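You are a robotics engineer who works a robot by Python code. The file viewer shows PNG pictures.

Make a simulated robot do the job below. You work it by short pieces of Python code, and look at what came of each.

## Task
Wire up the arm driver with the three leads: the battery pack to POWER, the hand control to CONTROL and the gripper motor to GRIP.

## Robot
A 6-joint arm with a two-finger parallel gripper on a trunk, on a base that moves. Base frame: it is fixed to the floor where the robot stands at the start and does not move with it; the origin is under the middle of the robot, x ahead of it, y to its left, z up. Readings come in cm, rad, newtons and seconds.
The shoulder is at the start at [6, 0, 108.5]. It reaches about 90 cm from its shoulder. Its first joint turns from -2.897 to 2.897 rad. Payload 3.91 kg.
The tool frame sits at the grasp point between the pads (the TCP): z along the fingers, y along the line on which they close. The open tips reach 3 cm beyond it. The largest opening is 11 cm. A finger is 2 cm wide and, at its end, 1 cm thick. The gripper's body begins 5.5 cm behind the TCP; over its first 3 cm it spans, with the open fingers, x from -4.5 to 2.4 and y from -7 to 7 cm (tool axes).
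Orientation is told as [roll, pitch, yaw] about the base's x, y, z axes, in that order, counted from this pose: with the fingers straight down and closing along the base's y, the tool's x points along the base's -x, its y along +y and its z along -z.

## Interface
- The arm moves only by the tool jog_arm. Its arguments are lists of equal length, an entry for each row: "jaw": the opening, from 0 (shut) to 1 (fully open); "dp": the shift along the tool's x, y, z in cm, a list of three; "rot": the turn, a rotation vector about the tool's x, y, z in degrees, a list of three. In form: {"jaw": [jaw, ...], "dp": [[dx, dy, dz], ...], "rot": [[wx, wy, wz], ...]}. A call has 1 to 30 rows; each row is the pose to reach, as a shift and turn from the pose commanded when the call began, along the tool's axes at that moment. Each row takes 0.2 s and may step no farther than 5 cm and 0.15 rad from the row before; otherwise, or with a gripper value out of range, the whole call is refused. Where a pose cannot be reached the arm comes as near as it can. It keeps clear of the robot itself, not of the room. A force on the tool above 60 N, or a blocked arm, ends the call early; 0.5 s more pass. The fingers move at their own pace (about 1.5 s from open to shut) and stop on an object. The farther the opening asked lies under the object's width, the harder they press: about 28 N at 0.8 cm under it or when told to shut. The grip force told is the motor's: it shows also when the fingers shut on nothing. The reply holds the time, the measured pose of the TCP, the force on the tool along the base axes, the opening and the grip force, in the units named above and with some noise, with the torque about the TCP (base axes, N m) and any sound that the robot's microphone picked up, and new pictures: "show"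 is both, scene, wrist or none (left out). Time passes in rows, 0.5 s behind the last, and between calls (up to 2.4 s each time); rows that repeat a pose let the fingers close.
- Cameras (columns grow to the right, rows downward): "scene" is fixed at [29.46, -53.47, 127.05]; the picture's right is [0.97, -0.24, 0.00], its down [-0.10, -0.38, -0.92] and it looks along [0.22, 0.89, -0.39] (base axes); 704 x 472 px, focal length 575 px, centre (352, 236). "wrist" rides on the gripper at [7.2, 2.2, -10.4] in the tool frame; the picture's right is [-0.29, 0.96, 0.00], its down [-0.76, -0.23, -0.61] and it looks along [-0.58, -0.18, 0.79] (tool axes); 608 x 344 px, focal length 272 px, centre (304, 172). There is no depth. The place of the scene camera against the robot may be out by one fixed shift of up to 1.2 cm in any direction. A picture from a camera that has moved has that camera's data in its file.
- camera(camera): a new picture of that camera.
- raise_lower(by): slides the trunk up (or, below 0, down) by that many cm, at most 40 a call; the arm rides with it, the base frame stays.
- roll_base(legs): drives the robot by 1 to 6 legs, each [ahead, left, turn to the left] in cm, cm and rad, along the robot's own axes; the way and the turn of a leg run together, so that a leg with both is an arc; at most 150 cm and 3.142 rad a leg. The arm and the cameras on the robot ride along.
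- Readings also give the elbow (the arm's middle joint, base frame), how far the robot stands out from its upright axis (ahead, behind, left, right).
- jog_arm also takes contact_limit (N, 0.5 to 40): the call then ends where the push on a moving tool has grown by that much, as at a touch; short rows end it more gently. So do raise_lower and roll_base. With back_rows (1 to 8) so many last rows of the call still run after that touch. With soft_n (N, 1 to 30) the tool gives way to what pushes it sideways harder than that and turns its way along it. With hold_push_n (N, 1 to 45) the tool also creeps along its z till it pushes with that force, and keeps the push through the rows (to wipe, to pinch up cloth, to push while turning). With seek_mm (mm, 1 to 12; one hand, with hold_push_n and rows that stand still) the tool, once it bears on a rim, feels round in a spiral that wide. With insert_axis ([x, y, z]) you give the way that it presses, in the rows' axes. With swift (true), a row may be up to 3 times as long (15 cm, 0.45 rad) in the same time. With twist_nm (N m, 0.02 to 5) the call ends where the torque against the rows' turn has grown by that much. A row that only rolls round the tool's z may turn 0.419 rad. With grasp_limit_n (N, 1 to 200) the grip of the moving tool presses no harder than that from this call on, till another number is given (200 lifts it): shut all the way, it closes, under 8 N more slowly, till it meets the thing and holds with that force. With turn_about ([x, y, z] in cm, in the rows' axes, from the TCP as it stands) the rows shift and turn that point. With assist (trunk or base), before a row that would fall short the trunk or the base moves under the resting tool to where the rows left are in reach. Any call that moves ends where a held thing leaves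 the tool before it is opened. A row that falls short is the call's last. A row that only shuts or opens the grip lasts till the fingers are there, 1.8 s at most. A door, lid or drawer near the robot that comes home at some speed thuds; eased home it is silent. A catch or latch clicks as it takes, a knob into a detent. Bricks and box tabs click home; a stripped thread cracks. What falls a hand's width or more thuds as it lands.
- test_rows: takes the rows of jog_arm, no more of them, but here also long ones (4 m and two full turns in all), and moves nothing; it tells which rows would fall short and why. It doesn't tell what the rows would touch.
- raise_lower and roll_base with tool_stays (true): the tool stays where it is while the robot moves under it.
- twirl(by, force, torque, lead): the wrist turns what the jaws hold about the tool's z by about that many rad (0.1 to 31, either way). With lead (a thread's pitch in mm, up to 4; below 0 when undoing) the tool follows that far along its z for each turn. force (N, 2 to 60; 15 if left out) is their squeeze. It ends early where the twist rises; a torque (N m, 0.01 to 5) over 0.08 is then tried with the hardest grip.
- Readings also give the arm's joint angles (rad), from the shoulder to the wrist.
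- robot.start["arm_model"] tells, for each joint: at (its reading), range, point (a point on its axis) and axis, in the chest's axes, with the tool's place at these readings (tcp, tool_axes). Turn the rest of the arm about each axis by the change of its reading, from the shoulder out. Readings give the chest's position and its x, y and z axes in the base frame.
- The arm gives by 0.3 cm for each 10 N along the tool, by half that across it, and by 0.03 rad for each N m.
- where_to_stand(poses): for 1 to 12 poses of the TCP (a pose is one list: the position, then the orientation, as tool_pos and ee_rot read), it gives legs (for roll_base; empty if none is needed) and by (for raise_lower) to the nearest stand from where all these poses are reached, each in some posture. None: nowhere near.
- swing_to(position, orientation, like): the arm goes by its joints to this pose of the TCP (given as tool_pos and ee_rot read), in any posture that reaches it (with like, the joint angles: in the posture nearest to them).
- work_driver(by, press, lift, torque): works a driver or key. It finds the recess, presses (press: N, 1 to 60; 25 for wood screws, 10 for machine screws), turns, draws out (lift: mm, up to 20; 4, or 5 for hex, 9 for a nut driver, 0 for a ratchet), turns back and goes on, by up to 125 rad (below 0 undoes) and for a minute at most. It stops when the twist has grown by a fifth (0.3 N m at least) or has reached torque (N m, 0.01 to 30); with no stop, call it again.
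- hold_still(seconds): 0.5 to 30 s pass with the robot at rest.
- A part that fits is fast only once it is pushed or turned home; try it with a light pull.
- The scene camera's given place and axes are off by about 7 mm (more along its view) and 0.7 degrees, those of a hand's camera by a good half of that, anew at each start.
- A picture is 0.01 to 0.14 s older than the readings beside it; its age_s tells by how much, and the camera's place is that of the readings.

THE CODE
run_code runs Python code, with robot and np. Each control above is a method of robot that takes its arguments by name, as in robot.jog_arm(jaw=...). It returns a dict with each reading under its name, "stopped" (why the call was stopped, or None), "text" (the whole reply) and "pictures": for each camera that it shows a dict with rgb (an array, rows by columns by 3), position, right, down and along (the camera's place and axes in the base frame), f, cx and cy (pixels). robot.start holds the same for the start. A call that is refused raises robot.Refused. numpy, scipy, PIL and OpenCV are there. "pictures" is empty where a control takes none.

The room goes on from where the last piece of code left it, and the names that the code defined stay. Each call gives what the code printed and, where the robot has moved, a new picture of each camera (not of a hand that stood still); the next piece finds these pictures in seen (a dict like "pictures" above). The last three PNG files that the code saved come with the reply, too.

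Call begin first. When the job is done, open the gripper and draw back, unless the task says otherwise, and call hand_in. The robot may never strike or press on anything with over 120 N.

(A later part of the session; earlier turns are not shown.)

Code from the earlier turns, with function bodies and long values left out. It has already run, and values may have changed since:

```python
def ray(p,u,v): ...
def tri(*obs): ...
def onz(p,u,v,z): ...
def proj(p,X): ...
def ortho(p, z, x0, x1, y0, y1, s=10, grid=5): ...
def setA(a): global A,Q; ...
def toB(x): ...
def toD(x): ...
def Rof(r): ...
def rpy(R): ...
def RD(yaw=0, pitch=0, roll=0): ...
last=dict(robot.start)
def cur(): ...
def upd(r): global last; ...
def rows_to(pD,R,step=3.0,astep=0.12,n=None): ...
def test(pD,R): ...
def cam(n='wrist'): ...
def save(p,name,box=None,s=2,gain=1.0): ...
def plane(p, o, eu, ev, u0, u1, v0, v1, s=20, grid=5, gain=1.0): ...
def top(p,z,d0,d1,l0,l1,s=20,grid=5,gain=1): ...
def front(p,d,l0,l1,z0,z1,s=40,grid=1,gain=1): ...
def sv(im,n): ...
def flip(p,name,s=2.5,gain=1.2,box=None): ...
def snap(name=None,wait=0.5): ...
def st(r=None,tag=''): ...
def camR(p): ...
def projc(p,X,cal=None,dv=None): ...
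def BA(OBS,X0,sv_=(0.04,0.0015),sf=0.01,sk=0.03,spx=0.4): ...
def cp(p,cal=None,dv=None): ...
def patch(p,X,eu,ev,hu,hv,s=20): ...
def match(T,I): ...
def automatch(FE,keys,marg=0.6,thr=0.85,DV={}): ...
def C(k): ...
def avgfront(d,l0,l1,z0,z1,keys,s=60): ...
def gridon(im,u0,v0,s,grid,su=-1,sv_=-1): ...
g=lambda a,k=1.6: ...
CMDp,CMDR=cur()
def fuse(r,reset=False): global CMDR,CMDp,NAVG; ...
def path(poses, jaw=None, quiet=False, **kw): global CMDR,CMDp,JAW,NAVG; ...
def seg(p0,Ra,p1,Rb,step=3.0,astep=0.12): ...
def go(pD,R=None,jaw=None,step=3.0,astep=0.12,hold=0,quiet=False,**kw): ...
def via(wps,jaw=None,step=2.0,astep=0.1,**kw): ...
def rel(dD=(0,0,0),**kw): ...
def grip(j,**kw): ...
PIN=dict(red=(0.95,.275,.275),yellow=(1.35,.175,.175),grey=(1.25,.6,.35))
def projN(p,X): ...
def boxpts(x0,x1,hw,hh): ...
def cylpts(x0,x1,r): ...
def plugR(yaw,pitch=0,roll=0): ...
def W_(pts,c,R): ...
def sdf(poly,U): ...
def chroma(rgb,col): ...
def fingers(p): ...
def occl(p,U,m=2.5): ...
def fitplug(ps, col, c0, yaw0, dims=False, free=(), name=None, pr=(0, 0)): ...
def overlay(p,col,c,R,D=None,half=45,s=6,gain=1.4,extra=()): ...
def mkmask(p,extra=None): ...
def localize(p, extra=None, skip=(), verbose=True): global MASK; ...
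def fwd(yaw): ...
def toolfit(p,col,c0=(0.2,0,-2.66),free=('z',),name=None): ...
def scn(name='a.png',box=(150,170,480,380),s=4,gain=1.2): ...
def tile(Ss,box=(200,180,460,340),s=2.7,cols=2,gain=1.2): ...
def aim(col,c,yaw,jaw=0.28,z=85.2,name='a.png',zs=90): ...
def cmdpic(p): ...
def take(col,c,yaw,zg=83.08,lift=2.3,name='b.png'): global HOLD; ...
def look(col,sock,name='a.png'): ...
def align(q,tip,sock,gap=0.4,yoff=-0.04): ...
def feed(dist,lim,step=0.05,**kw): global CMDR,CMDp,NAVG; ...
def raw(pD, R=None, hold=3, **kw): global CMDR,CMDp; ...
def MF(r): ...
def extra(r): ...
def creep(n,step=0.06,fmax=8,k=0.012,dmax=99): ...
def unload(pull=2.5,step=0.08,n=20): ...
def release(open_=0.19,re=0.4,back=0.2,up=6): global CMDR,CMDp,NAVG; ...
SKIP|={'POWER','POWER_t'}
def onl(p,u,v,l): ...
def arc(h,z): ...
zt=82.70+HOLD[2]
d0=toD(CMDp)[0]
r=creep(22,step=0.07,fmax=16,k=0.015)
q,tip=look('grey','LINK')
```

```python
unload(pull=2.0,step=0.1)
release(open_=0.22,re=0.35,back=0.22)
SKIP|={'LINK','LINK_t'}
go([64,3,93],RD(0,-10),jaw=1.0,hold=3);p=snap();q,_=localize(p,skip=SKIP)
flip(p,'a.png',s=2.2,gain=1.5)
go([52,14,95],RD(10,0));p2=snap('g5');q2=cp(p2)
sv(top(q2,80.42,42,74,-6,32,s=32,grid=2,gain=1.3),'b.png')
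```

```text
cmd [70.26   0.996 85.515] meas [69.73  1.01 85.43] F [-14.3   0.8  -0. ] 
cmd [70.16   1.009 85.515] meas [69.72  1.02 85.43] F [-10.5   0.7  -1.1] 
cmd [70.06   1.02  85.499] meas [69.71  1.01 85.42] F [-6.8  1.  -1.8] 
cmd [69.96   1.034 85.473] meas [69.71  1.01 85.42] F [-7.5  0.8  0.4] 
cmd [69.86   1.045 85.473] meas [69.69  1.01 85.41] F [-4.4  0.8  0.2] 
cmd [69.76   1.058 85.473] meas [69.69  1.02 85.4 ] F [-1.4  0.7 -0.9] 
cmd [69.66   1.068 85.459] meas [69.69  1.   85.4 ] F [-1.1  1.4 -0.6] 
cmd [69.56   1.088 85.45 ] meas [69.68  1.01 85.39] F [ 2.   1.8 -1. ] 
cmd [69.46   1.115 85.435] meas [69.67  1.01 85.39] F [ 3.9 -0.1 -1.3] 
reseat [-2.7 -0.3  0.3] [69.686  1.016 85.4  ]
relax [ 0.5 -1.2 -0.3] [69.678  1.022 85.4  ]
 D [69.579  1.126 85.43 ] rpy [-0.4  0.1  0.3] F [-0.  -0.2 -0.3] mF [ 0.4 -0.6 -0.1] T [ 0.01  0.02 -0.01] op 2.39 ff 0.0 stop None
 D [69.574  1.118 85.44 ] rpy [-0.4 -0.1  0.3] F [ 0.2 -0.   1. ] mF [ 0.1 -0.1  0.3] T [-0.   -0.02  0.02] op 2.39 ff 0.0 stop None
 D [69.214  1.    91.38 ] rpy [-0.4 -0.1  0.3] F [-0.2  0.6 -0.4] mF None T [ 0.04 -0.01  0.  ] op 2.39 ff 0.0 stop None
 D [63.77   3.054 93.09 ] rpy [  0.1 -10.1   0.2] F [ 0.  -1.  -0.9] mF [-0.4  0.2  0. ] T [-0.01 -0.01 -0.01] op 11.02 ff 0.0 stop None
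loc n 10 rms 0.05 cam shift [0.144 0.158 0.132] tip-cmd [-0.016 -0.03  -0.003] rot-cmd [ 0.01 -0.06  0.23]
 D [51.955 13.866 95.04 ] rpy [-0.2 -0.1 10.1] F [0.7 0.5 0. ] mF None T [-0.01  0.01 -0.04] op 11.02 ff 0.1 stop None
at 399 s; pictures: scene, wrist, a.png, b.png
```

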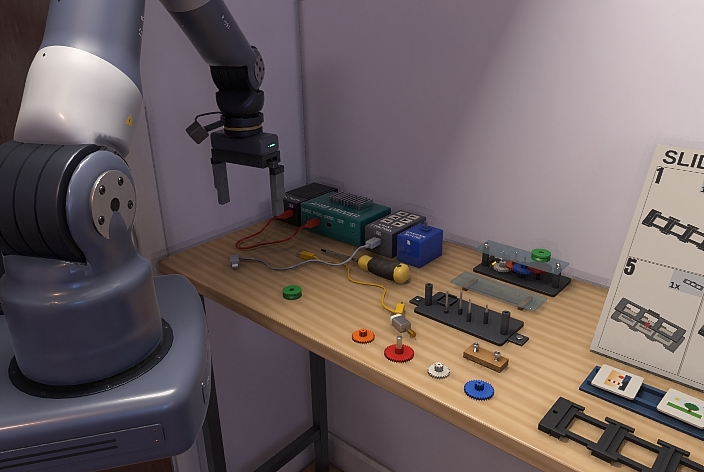

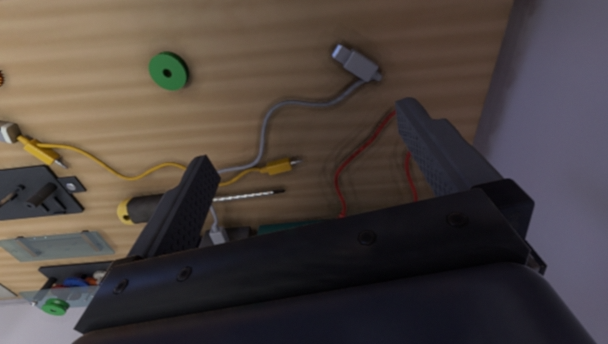

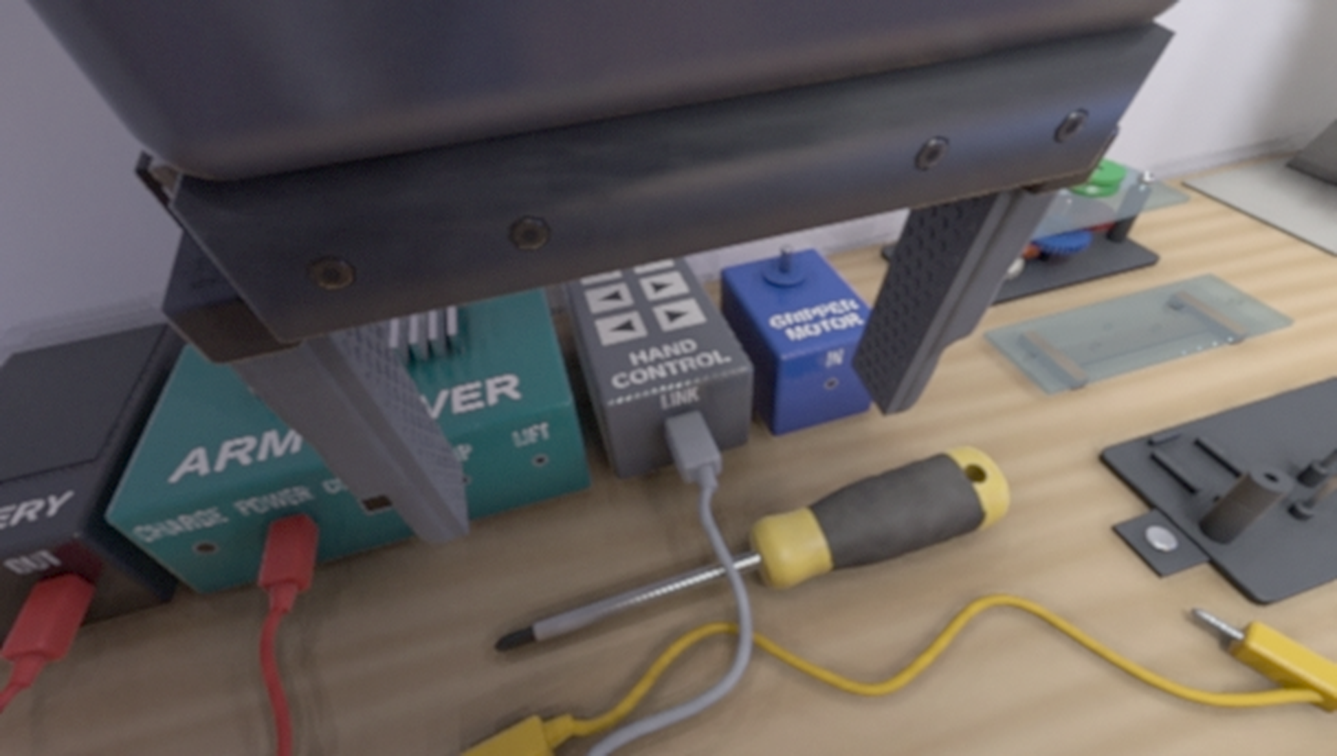

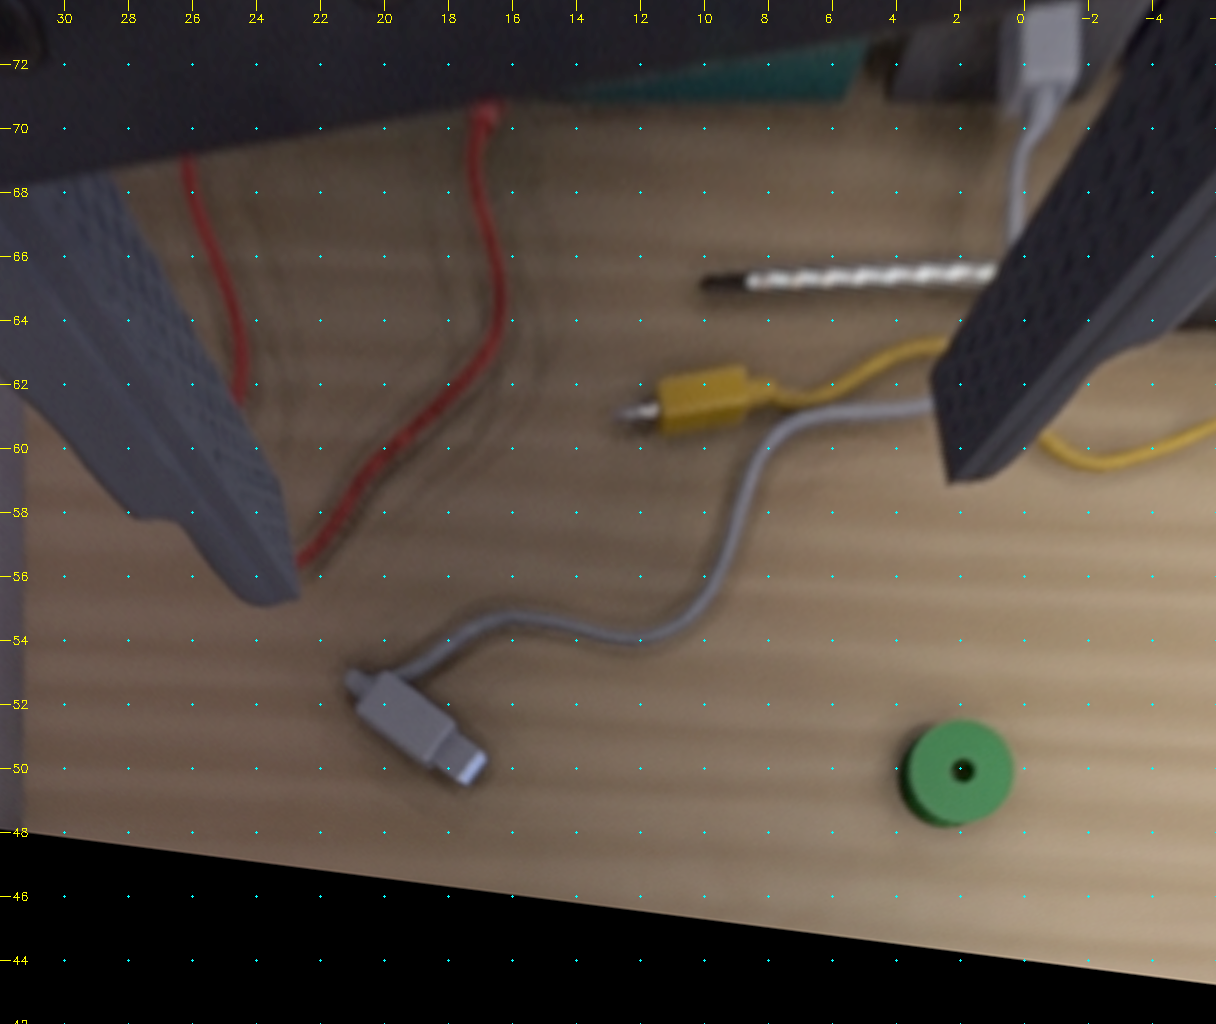

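```python
c,yaw=fitplug([q2],'grey',(51.4,19.3),232,name='b.png')
g_=c+0.9*fwd(yaw)
go([g_[0],g_[1],90],RD(yaw-180),jaw=0.24);go([g_[0],g_[1],85.6],step=1.5)
p=cmdpic(snap());c,yaw=fitplug([p],'grey',c[:2],yaw,name='a.png')
```

```text
grey c [51.539 19.232 80.43 ] yaw 231.5 pr  dims  res 0.37
 D [51.016 18.308 90.1  ] rpy [-0.1 -0.2 51.6] F [ 0.8 -0.7  0.3] mF None T [-0.04  0.04  0.  ] op 2.66 ff 0.2 stop None
 D [50.913 18.634 85.62 ] rpy [-0.1 -0.1 51.6] F [-0.4  0.1 -0.8] mF None T [ 0.01 -0.03 -0.01] op 2.66 ff 0.1 stop None
grey c [51.684 19.249 80.43 ] yaw 230.4 pr  dims  res 0.41
at 403 s; pictures: scene, wrist, b.png, a.png
```

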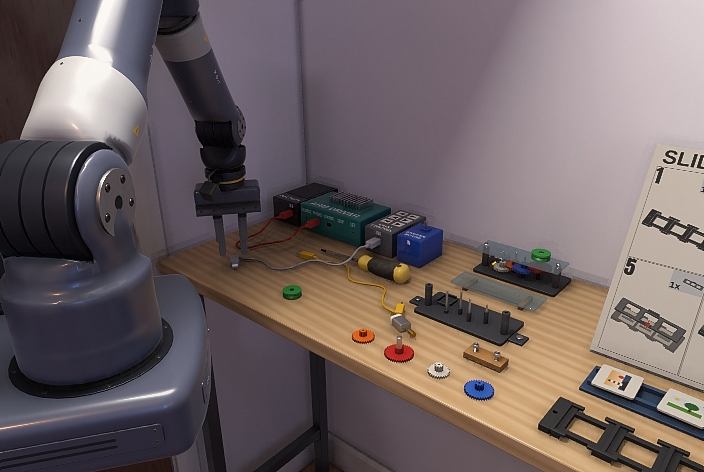

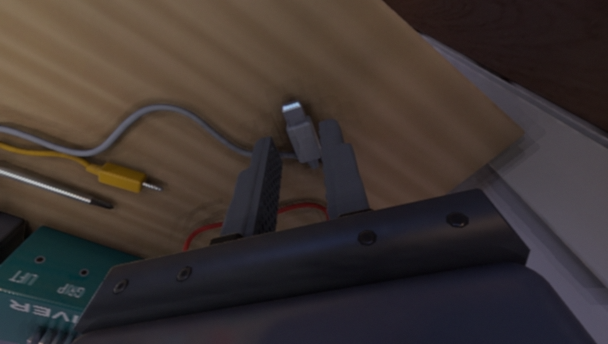

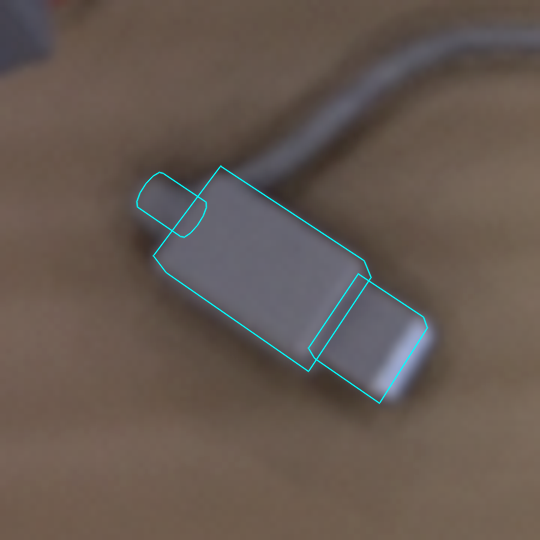

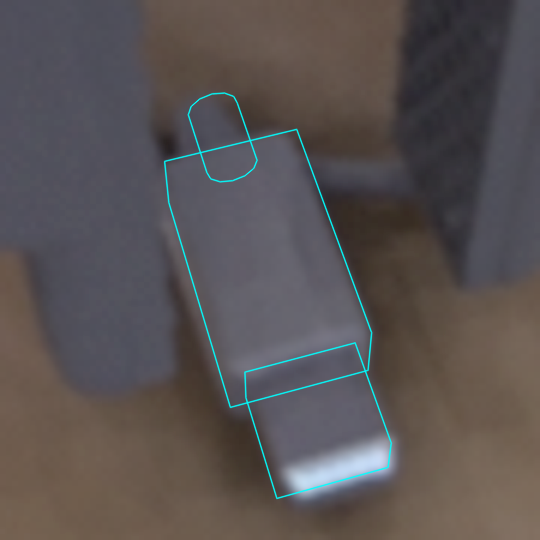

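```python
c=np.array([51.6,19.25,80.43]);yaw=231
g_=c+0.9*fwd(yaw)
go([g_[0],g_[1],84.6],RD(yaw-180),quiet=True)
r=go([g_[0],g_[1],83.12],step=0.15,contact_limit=3);assert not r['stopped']
grip(0.0);rel((0,0,0.8),step=0.3)
rear0=c-1.35*fwd(yaw);rear1=np.array([49.6,18.4,0]);ps=[]
for t in np.linspace(0,1,25)[1:]:
    y=yaw+(135-yaw)*t;P=rear0+(rear1-rear0)*t+2.25*fwd(y);ps.append((np.array([P[0],P[1],83.92]),RD(y-180)))
path(ps)
P=toD(CMDp);r=go([P[0],P[1],83.12],step=0.1,contact_limit=3)
grip(0.24);rel((0,0,5),step=1)
p=cmdpic(snap());sv(top(p,80.42,42,56,10,28,s=50,grid=1,gain=1.4),'a.png')
```

```text
D [51.012 18.602 83.07 ] rpy [ 0.   0.1 51. ] F [-0.5 -0.2 -0.5] mF None T [ 0.01  0.   -0.02] op 2.66 ff 0.1 stop None
 D [51.063 18.641 83.12 ] rpy [ 0.   0.2 51. ] F [-0.2  0.1 -0.4] mF [0.  0.  0.6] T [ 0.02 -0.    0.03] op 1.5 ff 27.8 stop None
 D [51.056 18.56  83.89 ] rpy [ 0.   0.2 51. ] F [ 1.  -0.2  0.1] mF None T [-0.01 -0.04 -0.01] op 1.5 ff 28.0 stop None
 D [47.848 20.072 83.93 ] rpy [ -0.1   0.  -45.1] F [-1.1  0.3 -0.7] mF None T [-0.01  0.03 -0.01] op 1.49 ff 28.0 stop None
 D [47.925 20.008 83.14 ] rpy [ -0.1   0.  -45.1] F [ 0.4 -0.6  0.9] mF None T [-0.02  0.02 -0.01] op 1.49 ff 28.0 stop None
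 D [47.915 20.063 82.95 ] rpy [ -0.1   0.  -45.1] F [ 0.5 -0.9 -0.3] mF [0.3 0.2 0.1] T [-0.    0.01  0.01] op 2.62 ff 0.1 stop None
 D [48.037 19.906 88.15 ] rpy [ -0.1   0.  -45.1] F [0.4 1.1 0.2] mF None T [ 0.   -0.01 -0.01] op 2.62 ff 0.0 stop None
at 417 s; pictures: scene, wrist, a.png
```

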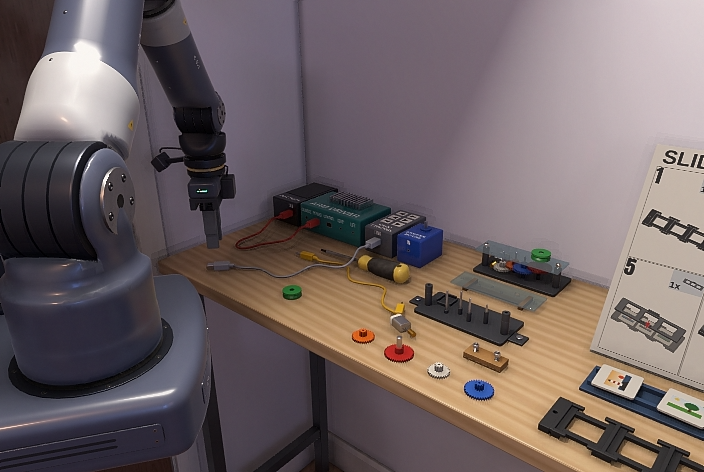

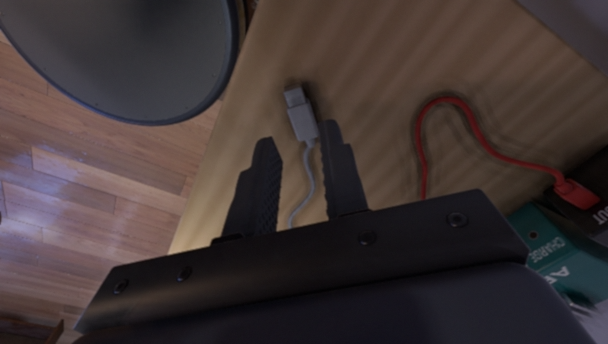

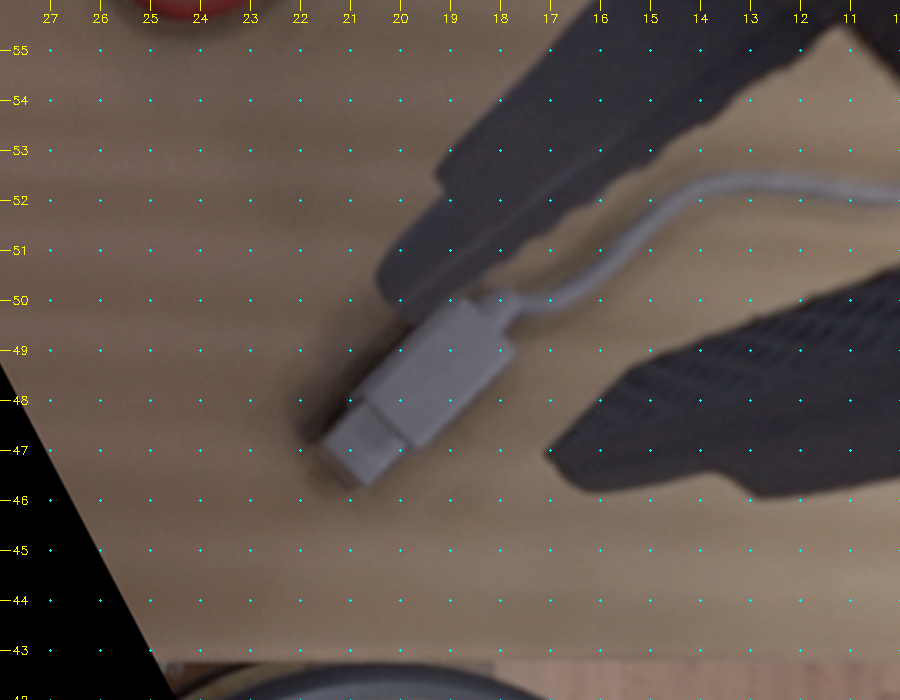

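```python
c,yaw=fitplug([p],'grey',(48.6,19.3),135)
via([([50,16,93],RD(-30)),([50,16,93],RD(45)),([49,18,92],RD(135))],step=2,astep=0.12)
c,yaw=aim('grey',c,yaw,jaw=0.26,z=85.6);print(last['joint angles'])
```

```text
grey c [48.455 19.391 80.43 ] yaw 134.5 pr  dims  res 0.27
 D [49.073 18.006 91.9  ] rpy [ -0.3   0.1 135. ] F [-0.2  0.8  0.4] mF None T [ 0.02 -0.01  0.  ] op 2.62 ff 0.1 stop None
grey c [48.571 19.385 80.43 ] yaw 134.8 pr  dims  res 0.35
 D [48.585 19.202 85.63 ] rpy [ -0.2   0.1 134.5] F [-0.8 -0.7 -0.4] mF [ 0.1  0.1 -0. ] T [-0.01 -0.02 -0.02] op 2.87 ff 0.1 stop None
[-1.22, 0.836, 0.0, 1.677, -0.002, 0.625, -1.73]
at 426 s; pictures: scene, wrist, a.png
```

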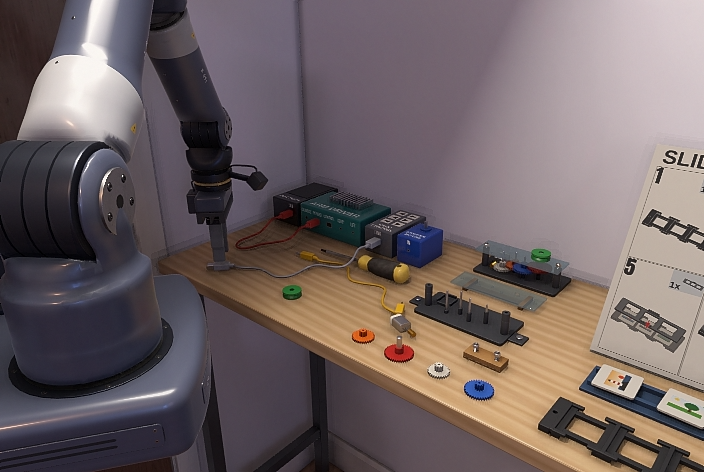

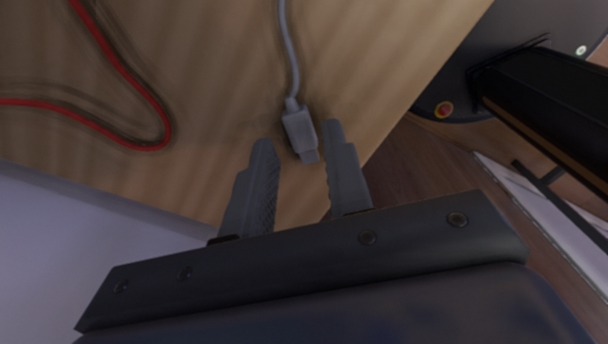

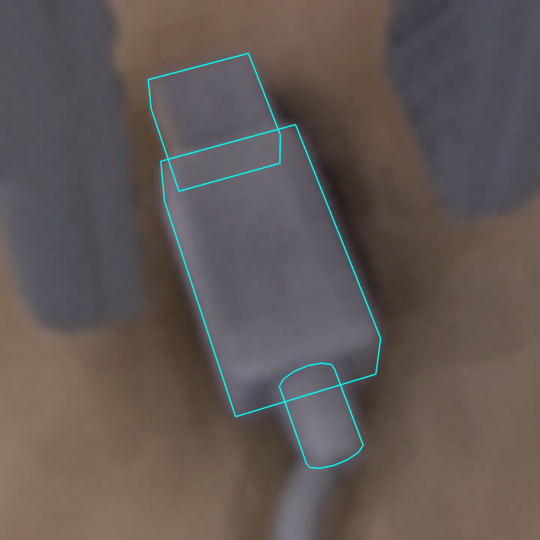

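```python
pb=take('grey',c,yaw)
assert pb is not None
zt=82.71+HOLD[2]
via([([51,17.5,87.5],RD(105)),([57,15,88],RD(55)),([63,13.6,88],RD(18)),([67.6,13.56,87.5],RD(0))],step=0.7,astep=0.08)
q,tip=look('grey','CONTROL');S=scn('c.png')
```

```text
D [48.793 19.205 83.18 ] rpy [ -0.1   0.1 134.5] F [-0.2 -0.3  0.5] mF [-0.3  0.2  0. ] T [ 0.04 -0.01  0.  ] op 2.87 ff 0.1 stop None
 D [48.765 19.2   83.15 ] rpy [ -0.1   0.1 135. ] F [ 0.1 -0.8  0.5] mF [-0.4  0.4 -0.1] T [-0.02  0.   -0.02] op 1.5 ff 26.8 stop None
HOLD [-0.2    0.     2.676]
 D [48.619 19.216 85.4  ] rpy [ -0.1   0.1 135. ] F [ 0.2 -0.4  0.7] mF None T [0.02 0.01 0.02] op 1.5 ff 27.5 stop None
 D [48.609 19.307 85.48 ] rpy [ -0.1   0.1 135. ] F [-0.   0.5 -0.2] mF [ 0.1  0.1 -0.3] T [ 0.   -0.01  0.02] op 1.5 ff 28.9 stop None
 D [67.696 13.448 87.3  ] rpy [0.1 0.2 0.2] F [ 0.3  0.4 -0.8] mF None T [-0.    0.01  0.01] op 1.5 ff 28.1 stop None
loc n 3 rms 0.07 cam shift [-0.002  0.058 -0.012] tip-cmd [ 0.087 -0.011 -0.06 ] rot-cmd [0.03 0.16 0.29]
tip [70.428 13.538 84.704] socket 71.32 13.54 82.71 plug rpy [0.06 0.22 0.33] cmd [67.624 13.532 87.45 ]
at 441 s; pictures: scene, wrist, b.png, a.png, c.png
```

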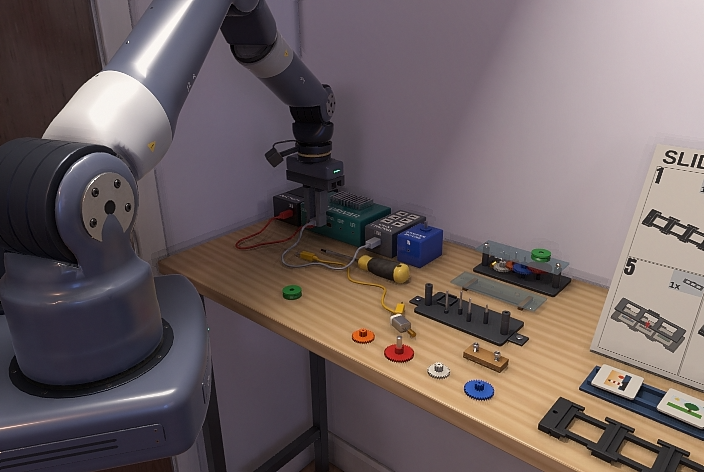

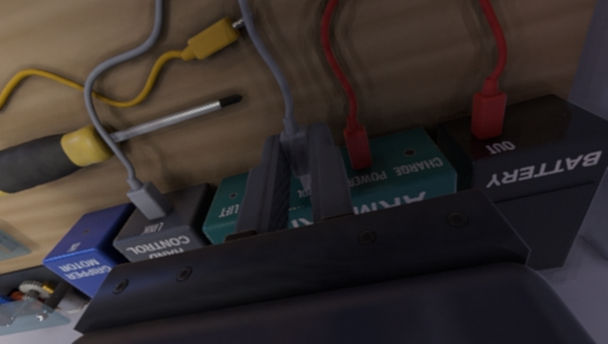

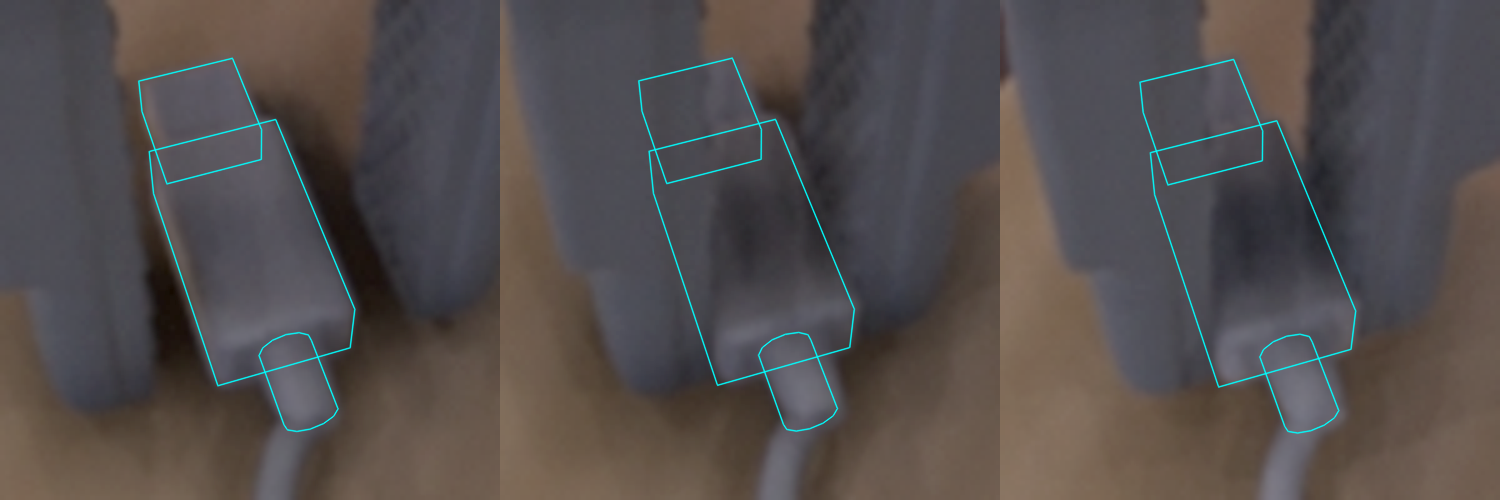

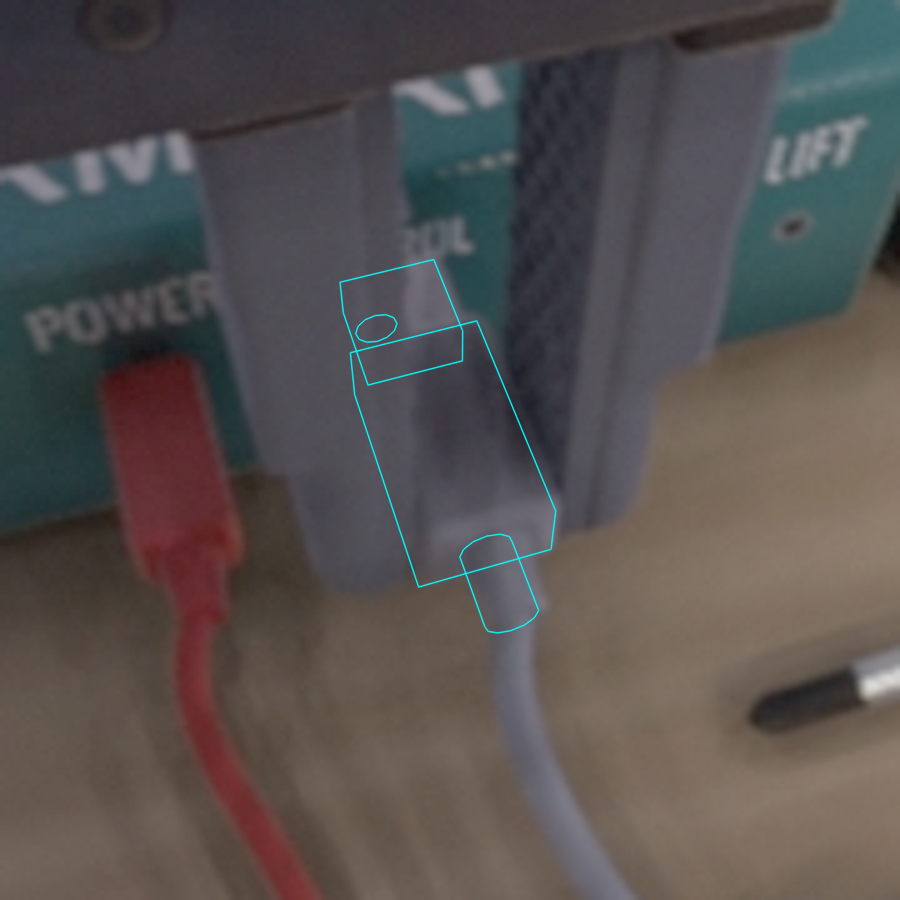

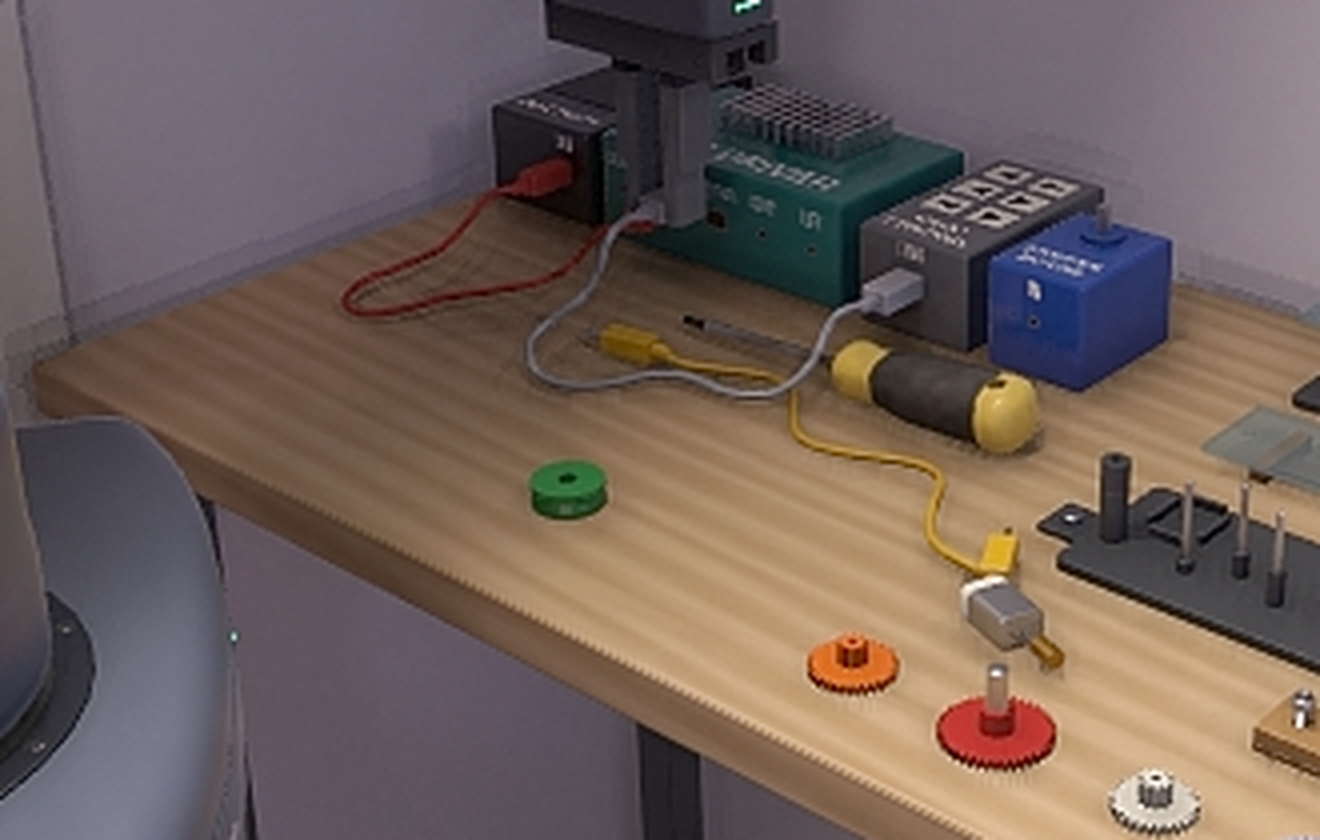

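```python
r=go([68.0,13.58,zt+0.03],RD(0),step=0.2,contact_limit=3,hold=1)
assert not r['stopped']
q,tip=look('grey','CONTROL')
align(q,tip,'CONTROL',gap=0.25,yoff=-0.06)
d0=toD(CMDp)[0];print('face at',d0+0.25,'home at',d0+0.25+1.17)
r=creep(13,step=0.07,fmax=6,k=0.015)
```

```text
D [67.952 13.661 85.29 ] rpy [0.1 0.2 0.3] F [-0.2  0.  -0.7] mF None T [ 0.04 -0.    0.01] op 1.5 ff 27.9 stop None
loc n 3 rms 0.10 cam shift [ 0.045 -0.03  -0.072] tip-cmd [ 0.119  0.066 -0.004] rot-cmd [-0.03  0.22  0.23]
tip [70.826 13.677 82.699] socket 71.32 13.54 82.71 plug rpy [-0.    0.27  0.29] cmd [67.99  13.596 85.39 ]
 D [68.234 13.419 85.48 ] rpy [ 0.1 -0.3 -0.2] F [ 0.6 -0.7 -0.7] mF [ 0.5 -0.2 -0.2] T [ 0.    0.04 -0.03] op 1.5 ff 28.0 stop None
face at 68.47366705967373 home at 69.64366705967373
cmd [68.294 13.514 85.404] meas [68.32 13.6  85.39] F [ 0.1 -0.2 -0.4] T [ 0.02 -0.   -0.02] 1.5 
cmd [68.364 13.514 85.404] meas [68.33 13.61 85.39] F [-0.2  0.3  0.2] T [-0.01 -0.    0.04] 1.5 
cmd [68.434 13.514 85.404] meas [68.35 13.55 85.49] F [-0.1  0.   0.6] T [ 0.    0.02 -0.01] 1.5 
cmd [68.504 13.514 85.413] meas [68.35 13.55 85.49] F [-0.1  0.2  0.3] T [ 0.01 -0.01 -0.01] 1.5 
cmd [68.574 13.514 85.413] meas [68.62 13.53 85.4 ] F [-1.5  1.3  0.4] T [0.01 0.03 0.04] 1.5 
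cmd [68.644 13.532 85.413] meas [68.67 13.56 85.4 ] F [-1.8 -0.1 -0.3] T [0.01 0.05 0.  ] 1.5 
cmd [68.714 13.532 85.413] meas [68.67 13.56 85.4 ] F [-2.  -0.4 -0.7] T [-0.03  0.06  0.01] 1.5 
cmd [68.784 13.532 85.402] meas [68.59 13.56 85.47] F [-2.7  0.1 -0.4] T [ 0.01  0.07 -0.01] 1.5 
cmd [68.854 13.532 85.402] meas [68.65 13.56 85.46] F [-3.6  0.4  1.5] T [0.02 0.06 0.03] 1.5 
cmd [68.924 13.532 85.424] meas [68.79 13.54 85.41] F [-4.   0.8 -0. ] T [-0.02  0.06  0.02] 1.5 
cmd [68.994 13.544 85.424] meas [68.99 13.47 85.35] F [-3.1  0.7  2.6] T [0.   0.   0.06] 1.5 
cmd [69.064 13.555 85.463] meas [69.01 13.47 85.36] F [-3.7  0.5  0.4] T [-0.02  0.03  0.02] 1.5 
cmd [69.134 13.563 85.463] meas [69.01 13.47 85.36] F [-3.6  0.9  0.8] T [0.   0.07 0.02] 1.5
at 457 s; pictures: scene, wrist, a.png
```

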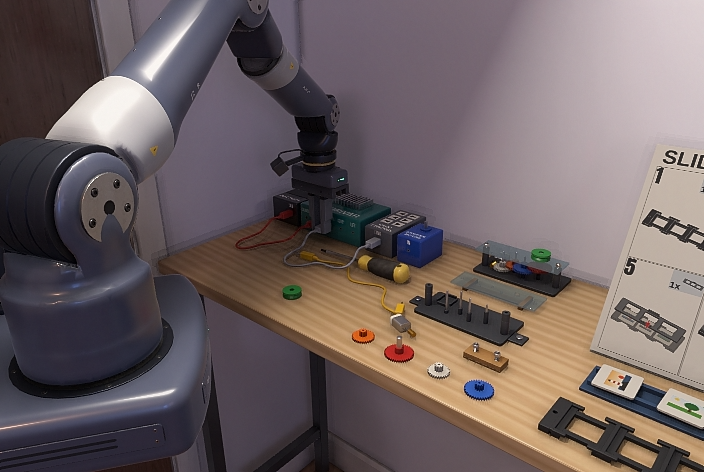

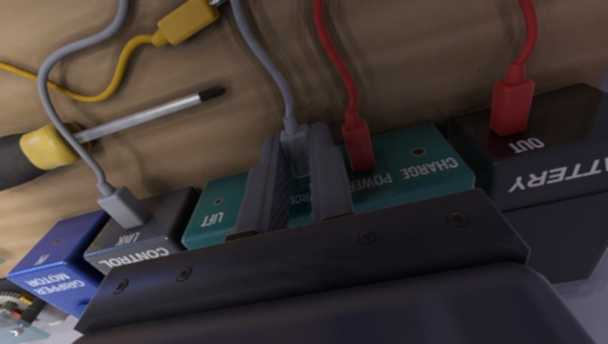

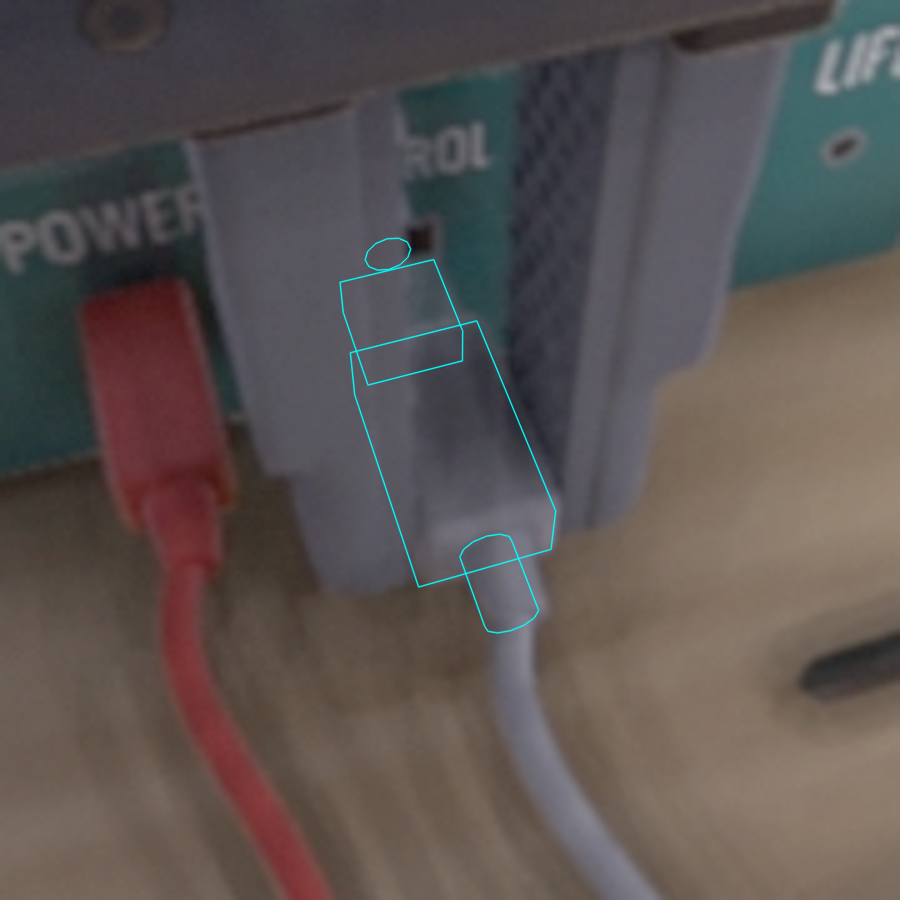

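```python
r=creep(22,step=0.07,fmax=16,k=0.015)
q,tip=look('grey','CONTROL')
unload(pull=2.0,step=0.1)
```

```text
cmd [69.204 13.563 85.463] meas [69.   13.6  85.46] F [-4.5 -0.6  1. ] T [0.01 0.04 0.04] 1.5 
cmd [69.274 13.554 85.478] meas [69.02 13.62 85.46] F [-5.8 -1.3  0.6] T [-0.01  0.09 -0.02] 1.5 
cmd [69.344 13.534 85.488] meas [69.12 13.55 85.58] F [-6.9  0.3  1.1] T [-0.03  0.14 -0.02] 1.5 
cmd [69.414 13.534 85.505] meas [69.18 13.57 85.59] F [-8.9 -0.9  1.7] T [ 0.01  0.17 -0.06] 1.5 
cmd [69.484 13.521 85.53 ] meas [69.19 13.56 85.58] F [-8.3 -0.5  1.3] T [-0.    0.17  0.  ] 1.5 
cmd [69.554 13.521 85.549] meas [69.26 13.52 85.54] F [-9.7  0.6 -0.2] T [-0.    0.24  0.  ] 1.5 
cmd [69.624 13.53  85.549] meas [69.26 13.52 85.54] F [-9.7  0.2 -0.3] T [ 0.    0.23 -0.01] 1.5 
cmd [69.694 13.53  85.549] meas [69.42 13.68 85.47] F [-8.1  0.6 -0.6] T [0.01 0.19 0.03] 1.5 
cmd [69.764 13.539 85.54 ] meas [69.44 13.69 85.47] F [-7.8 -0.8 -0.5] T [-0.05  0.17 -0.07] 1.5 
cmd [69.834 13.527 85.54 ] meas [69.47 13.52 85.46] F [-7.8  0.6 -0.9] T [0.01 0.19 0.05] 1.5 ['heard: snap']
cmd [69.904 13.537 85.527] meas [69.67 13.51 85.47] F [-8.1  0.4 -1. ] T [-0.01  0.23  0.03] 1.5 
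cmd [69.974 13.537 85.512] meas [69.69 13.52 85.47] F [-8.6 -0.7  0.7] T [-0.03  0.18  0.  ] 1.5 
cmd [70.044 13.527 85.522] meas [69.7  13.53 85.47] F [-11.1   0.1   1.4] T [-0.03  0.22  0.03] 1.5 
cmd [70.114 13.527 85.543] meas [69.71 13.53 85.48] F [-13.2  -1.4   2.2] T [-0.01  0.23 -0.01] 1.5 
cmd [70.184 13.505 85.576] meas [69.72 13.53 85.48] F [-14.6  -0.6   2.6] T [-0.03  0.28  0.02] 1.5 
cmd [70.254 13.497 85.615] meas [69.72 13.53 85.49] F [-15.8  -1.4   0.9] T [-0.02  0.33  0.01] 1.5 
cmd [70.324 13.476 85.628] meas [69.72 13.52 85.49] F [-16.8  -0.5   0.7] T [-0.01  0.35  0.03] 1.5 
loc n 4 rms 0.10 cam shift [ 0.09   0.061 -0.035] tip-cmd [-0.617  0.131 -0.185] rot-cmd [-0.26  1.05  0.11]
tip [72.434 13.602 82.729] socket 71.32 13.54 82.71 plug rpy [-0.23  0.82 -0.12] cmd [70.324 13.476 85.628]
cmd [70.224 13.476 85.649] meas [69.72 13.52 85.49] F [-14.    0.2   0.5] 
cmd [70.124 13.476 85.649] meas [69.72 13.52 85.48] F [-13.9   0.4  -0.1] 
cmd [70.024 13.476 85.649] meas [69.71 13.52 85.48] F [-10.8   0.1  -1.1] 
cmd [69.924 13.476 85.632] meas [69.71 13.51 85.47] F [-8.4  1.7 -1.3] 
cmd [69.824 13.501 85.612] meas [69.71 13.51 85.47] F [-6.7  0.8 -1.6] 
cmd [69.724 13.513 85.588] meas [69.7  13.52 85.46] F [-3.3  1.2 -1.7] 
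cmd [69.624 13.531 85.562] meas [69.68 13.51 85.46] F [-0.3  0.6 -2.8] 
cmd [69.524 13.54  85.52 ] meas [69.67 13.51 85.45] F [ 3.   1.4 -4.2]
at 480 s; pictures: scene, wrist, a.png
```

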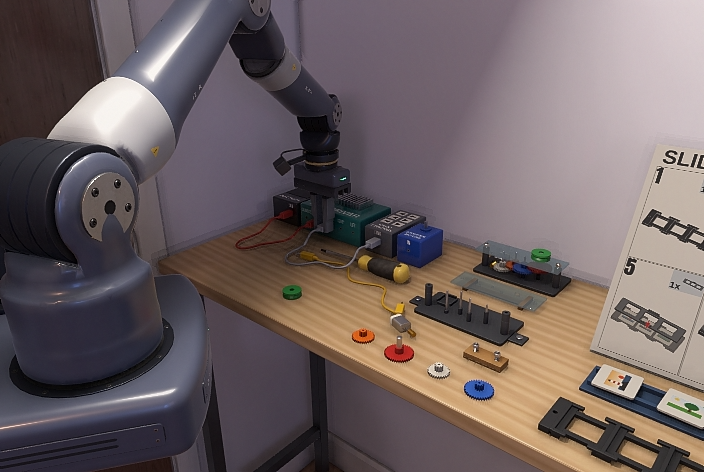

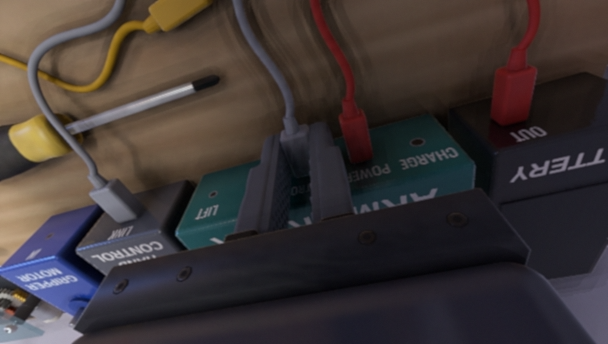

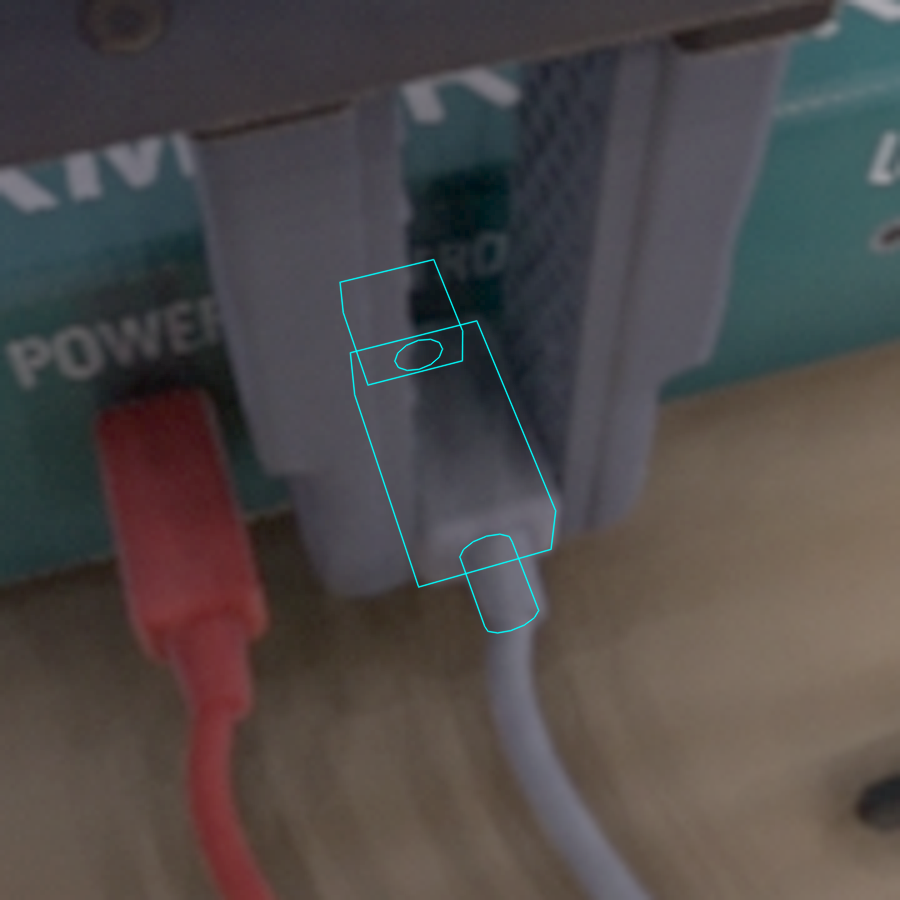

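```python
raw(toD(CMDp)+[0,0.02,-0.06])
release(open_=0.195,re=0.35,back=0.22)
SKIP|={'CONTROL','CONTROL_t'}
go([63,9,94],RD(0,-5),jaw=1.0,hold=3);p=snap('s1');q,_=localize(p,skip=SKIP)
go([62,-7,93],RD(0,0));p2=snap('s2');q2,_=localize(p2,skip=SKIP)
go([66,-8,92],RD(-85,0));p3=snap('s3');q3=cmdpic(p3)
sv(top(q,80.42,52,74,-10,22,s=38,grid=1,gain=1.3),'a.png')
sv(np.hstack([top(q2,81.5,52,74,-20,2,s=32,grid=1,gain=1.3),top(q3,81.5,52,74,-20,2,s=32,grid=1,gain=1.3)]),'b.png')
```

```text
reseat [-5.6 -0.7 -0. ] [69.689 13.523 85.46 ]
relax [-3.  -1.1  1.6] [69.681 13.529 85.45 ]
 D [69.696 13.409 85.26 ] rpy [-0.1 -0.1 -0.3] F [ 0.4  0.4 -0.2] mF [-1.3 -0.1  0.4] T [-0.04  0.04  0.  ] op 2.18 ff 0.0 stop None
 D [69.682 13.407 85.26 ] rpy [-0.1 -0.1 -0.2] F [ 0.5 -0.7  0.4] mF [-0.5  0.   0.1] T [ 0.01 -0.03  0.  ] op 2.18 ff 0.1 stop None
 D [69.329 13.6   91.5  ] rpy [-0.1 -0.1 -0.2] F [-0.4  0.4 -0.1] mF None T [0.01 0.02 0.01] op 2.18 ff 0.1 stop None
 D [62.944  9.057 94.05 ] rpy [ 0.2 -5.2 -0.1] F [ 0.8 -0.8  0.1] mF [-0.2  0.4  0.2] T [ 0.02  0.02 -0.01] op 10.98 ff 0.1 stop None
loc n 13 rms 0.05 cam shift [ 0.065  0.074 -0.165] tip-cmd [ 0.111  0.064 -0.012] rot-cmd [ 0.07 -0.08 -0.2 ]
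 D [62.026 -7.043 92.83 ] rpy [ 0.  -0.2 -0.1] F [-0.3  0.7 -0.2] mF None T [ 0.04 -0.   -0.04] op 10.98 ff 0.1 stop None
loc n 4 rms 0.05 cam shift [0.022 0.002 0.035] tip-cmd [ 0.002  0.056 -0.139] rot-cmd [-0.07 -0.2  -0.05]
 D [65.962 -7.988 91.92 ] rpy [ -0.2  -0.1 -84.9] F [0.2 0.1 0. ] mF None T [0.01 0.01 0.02] op 10.98 ff 0.0 stop None
at 495 s; pictures: scene, wrist, a.png, b.png
```

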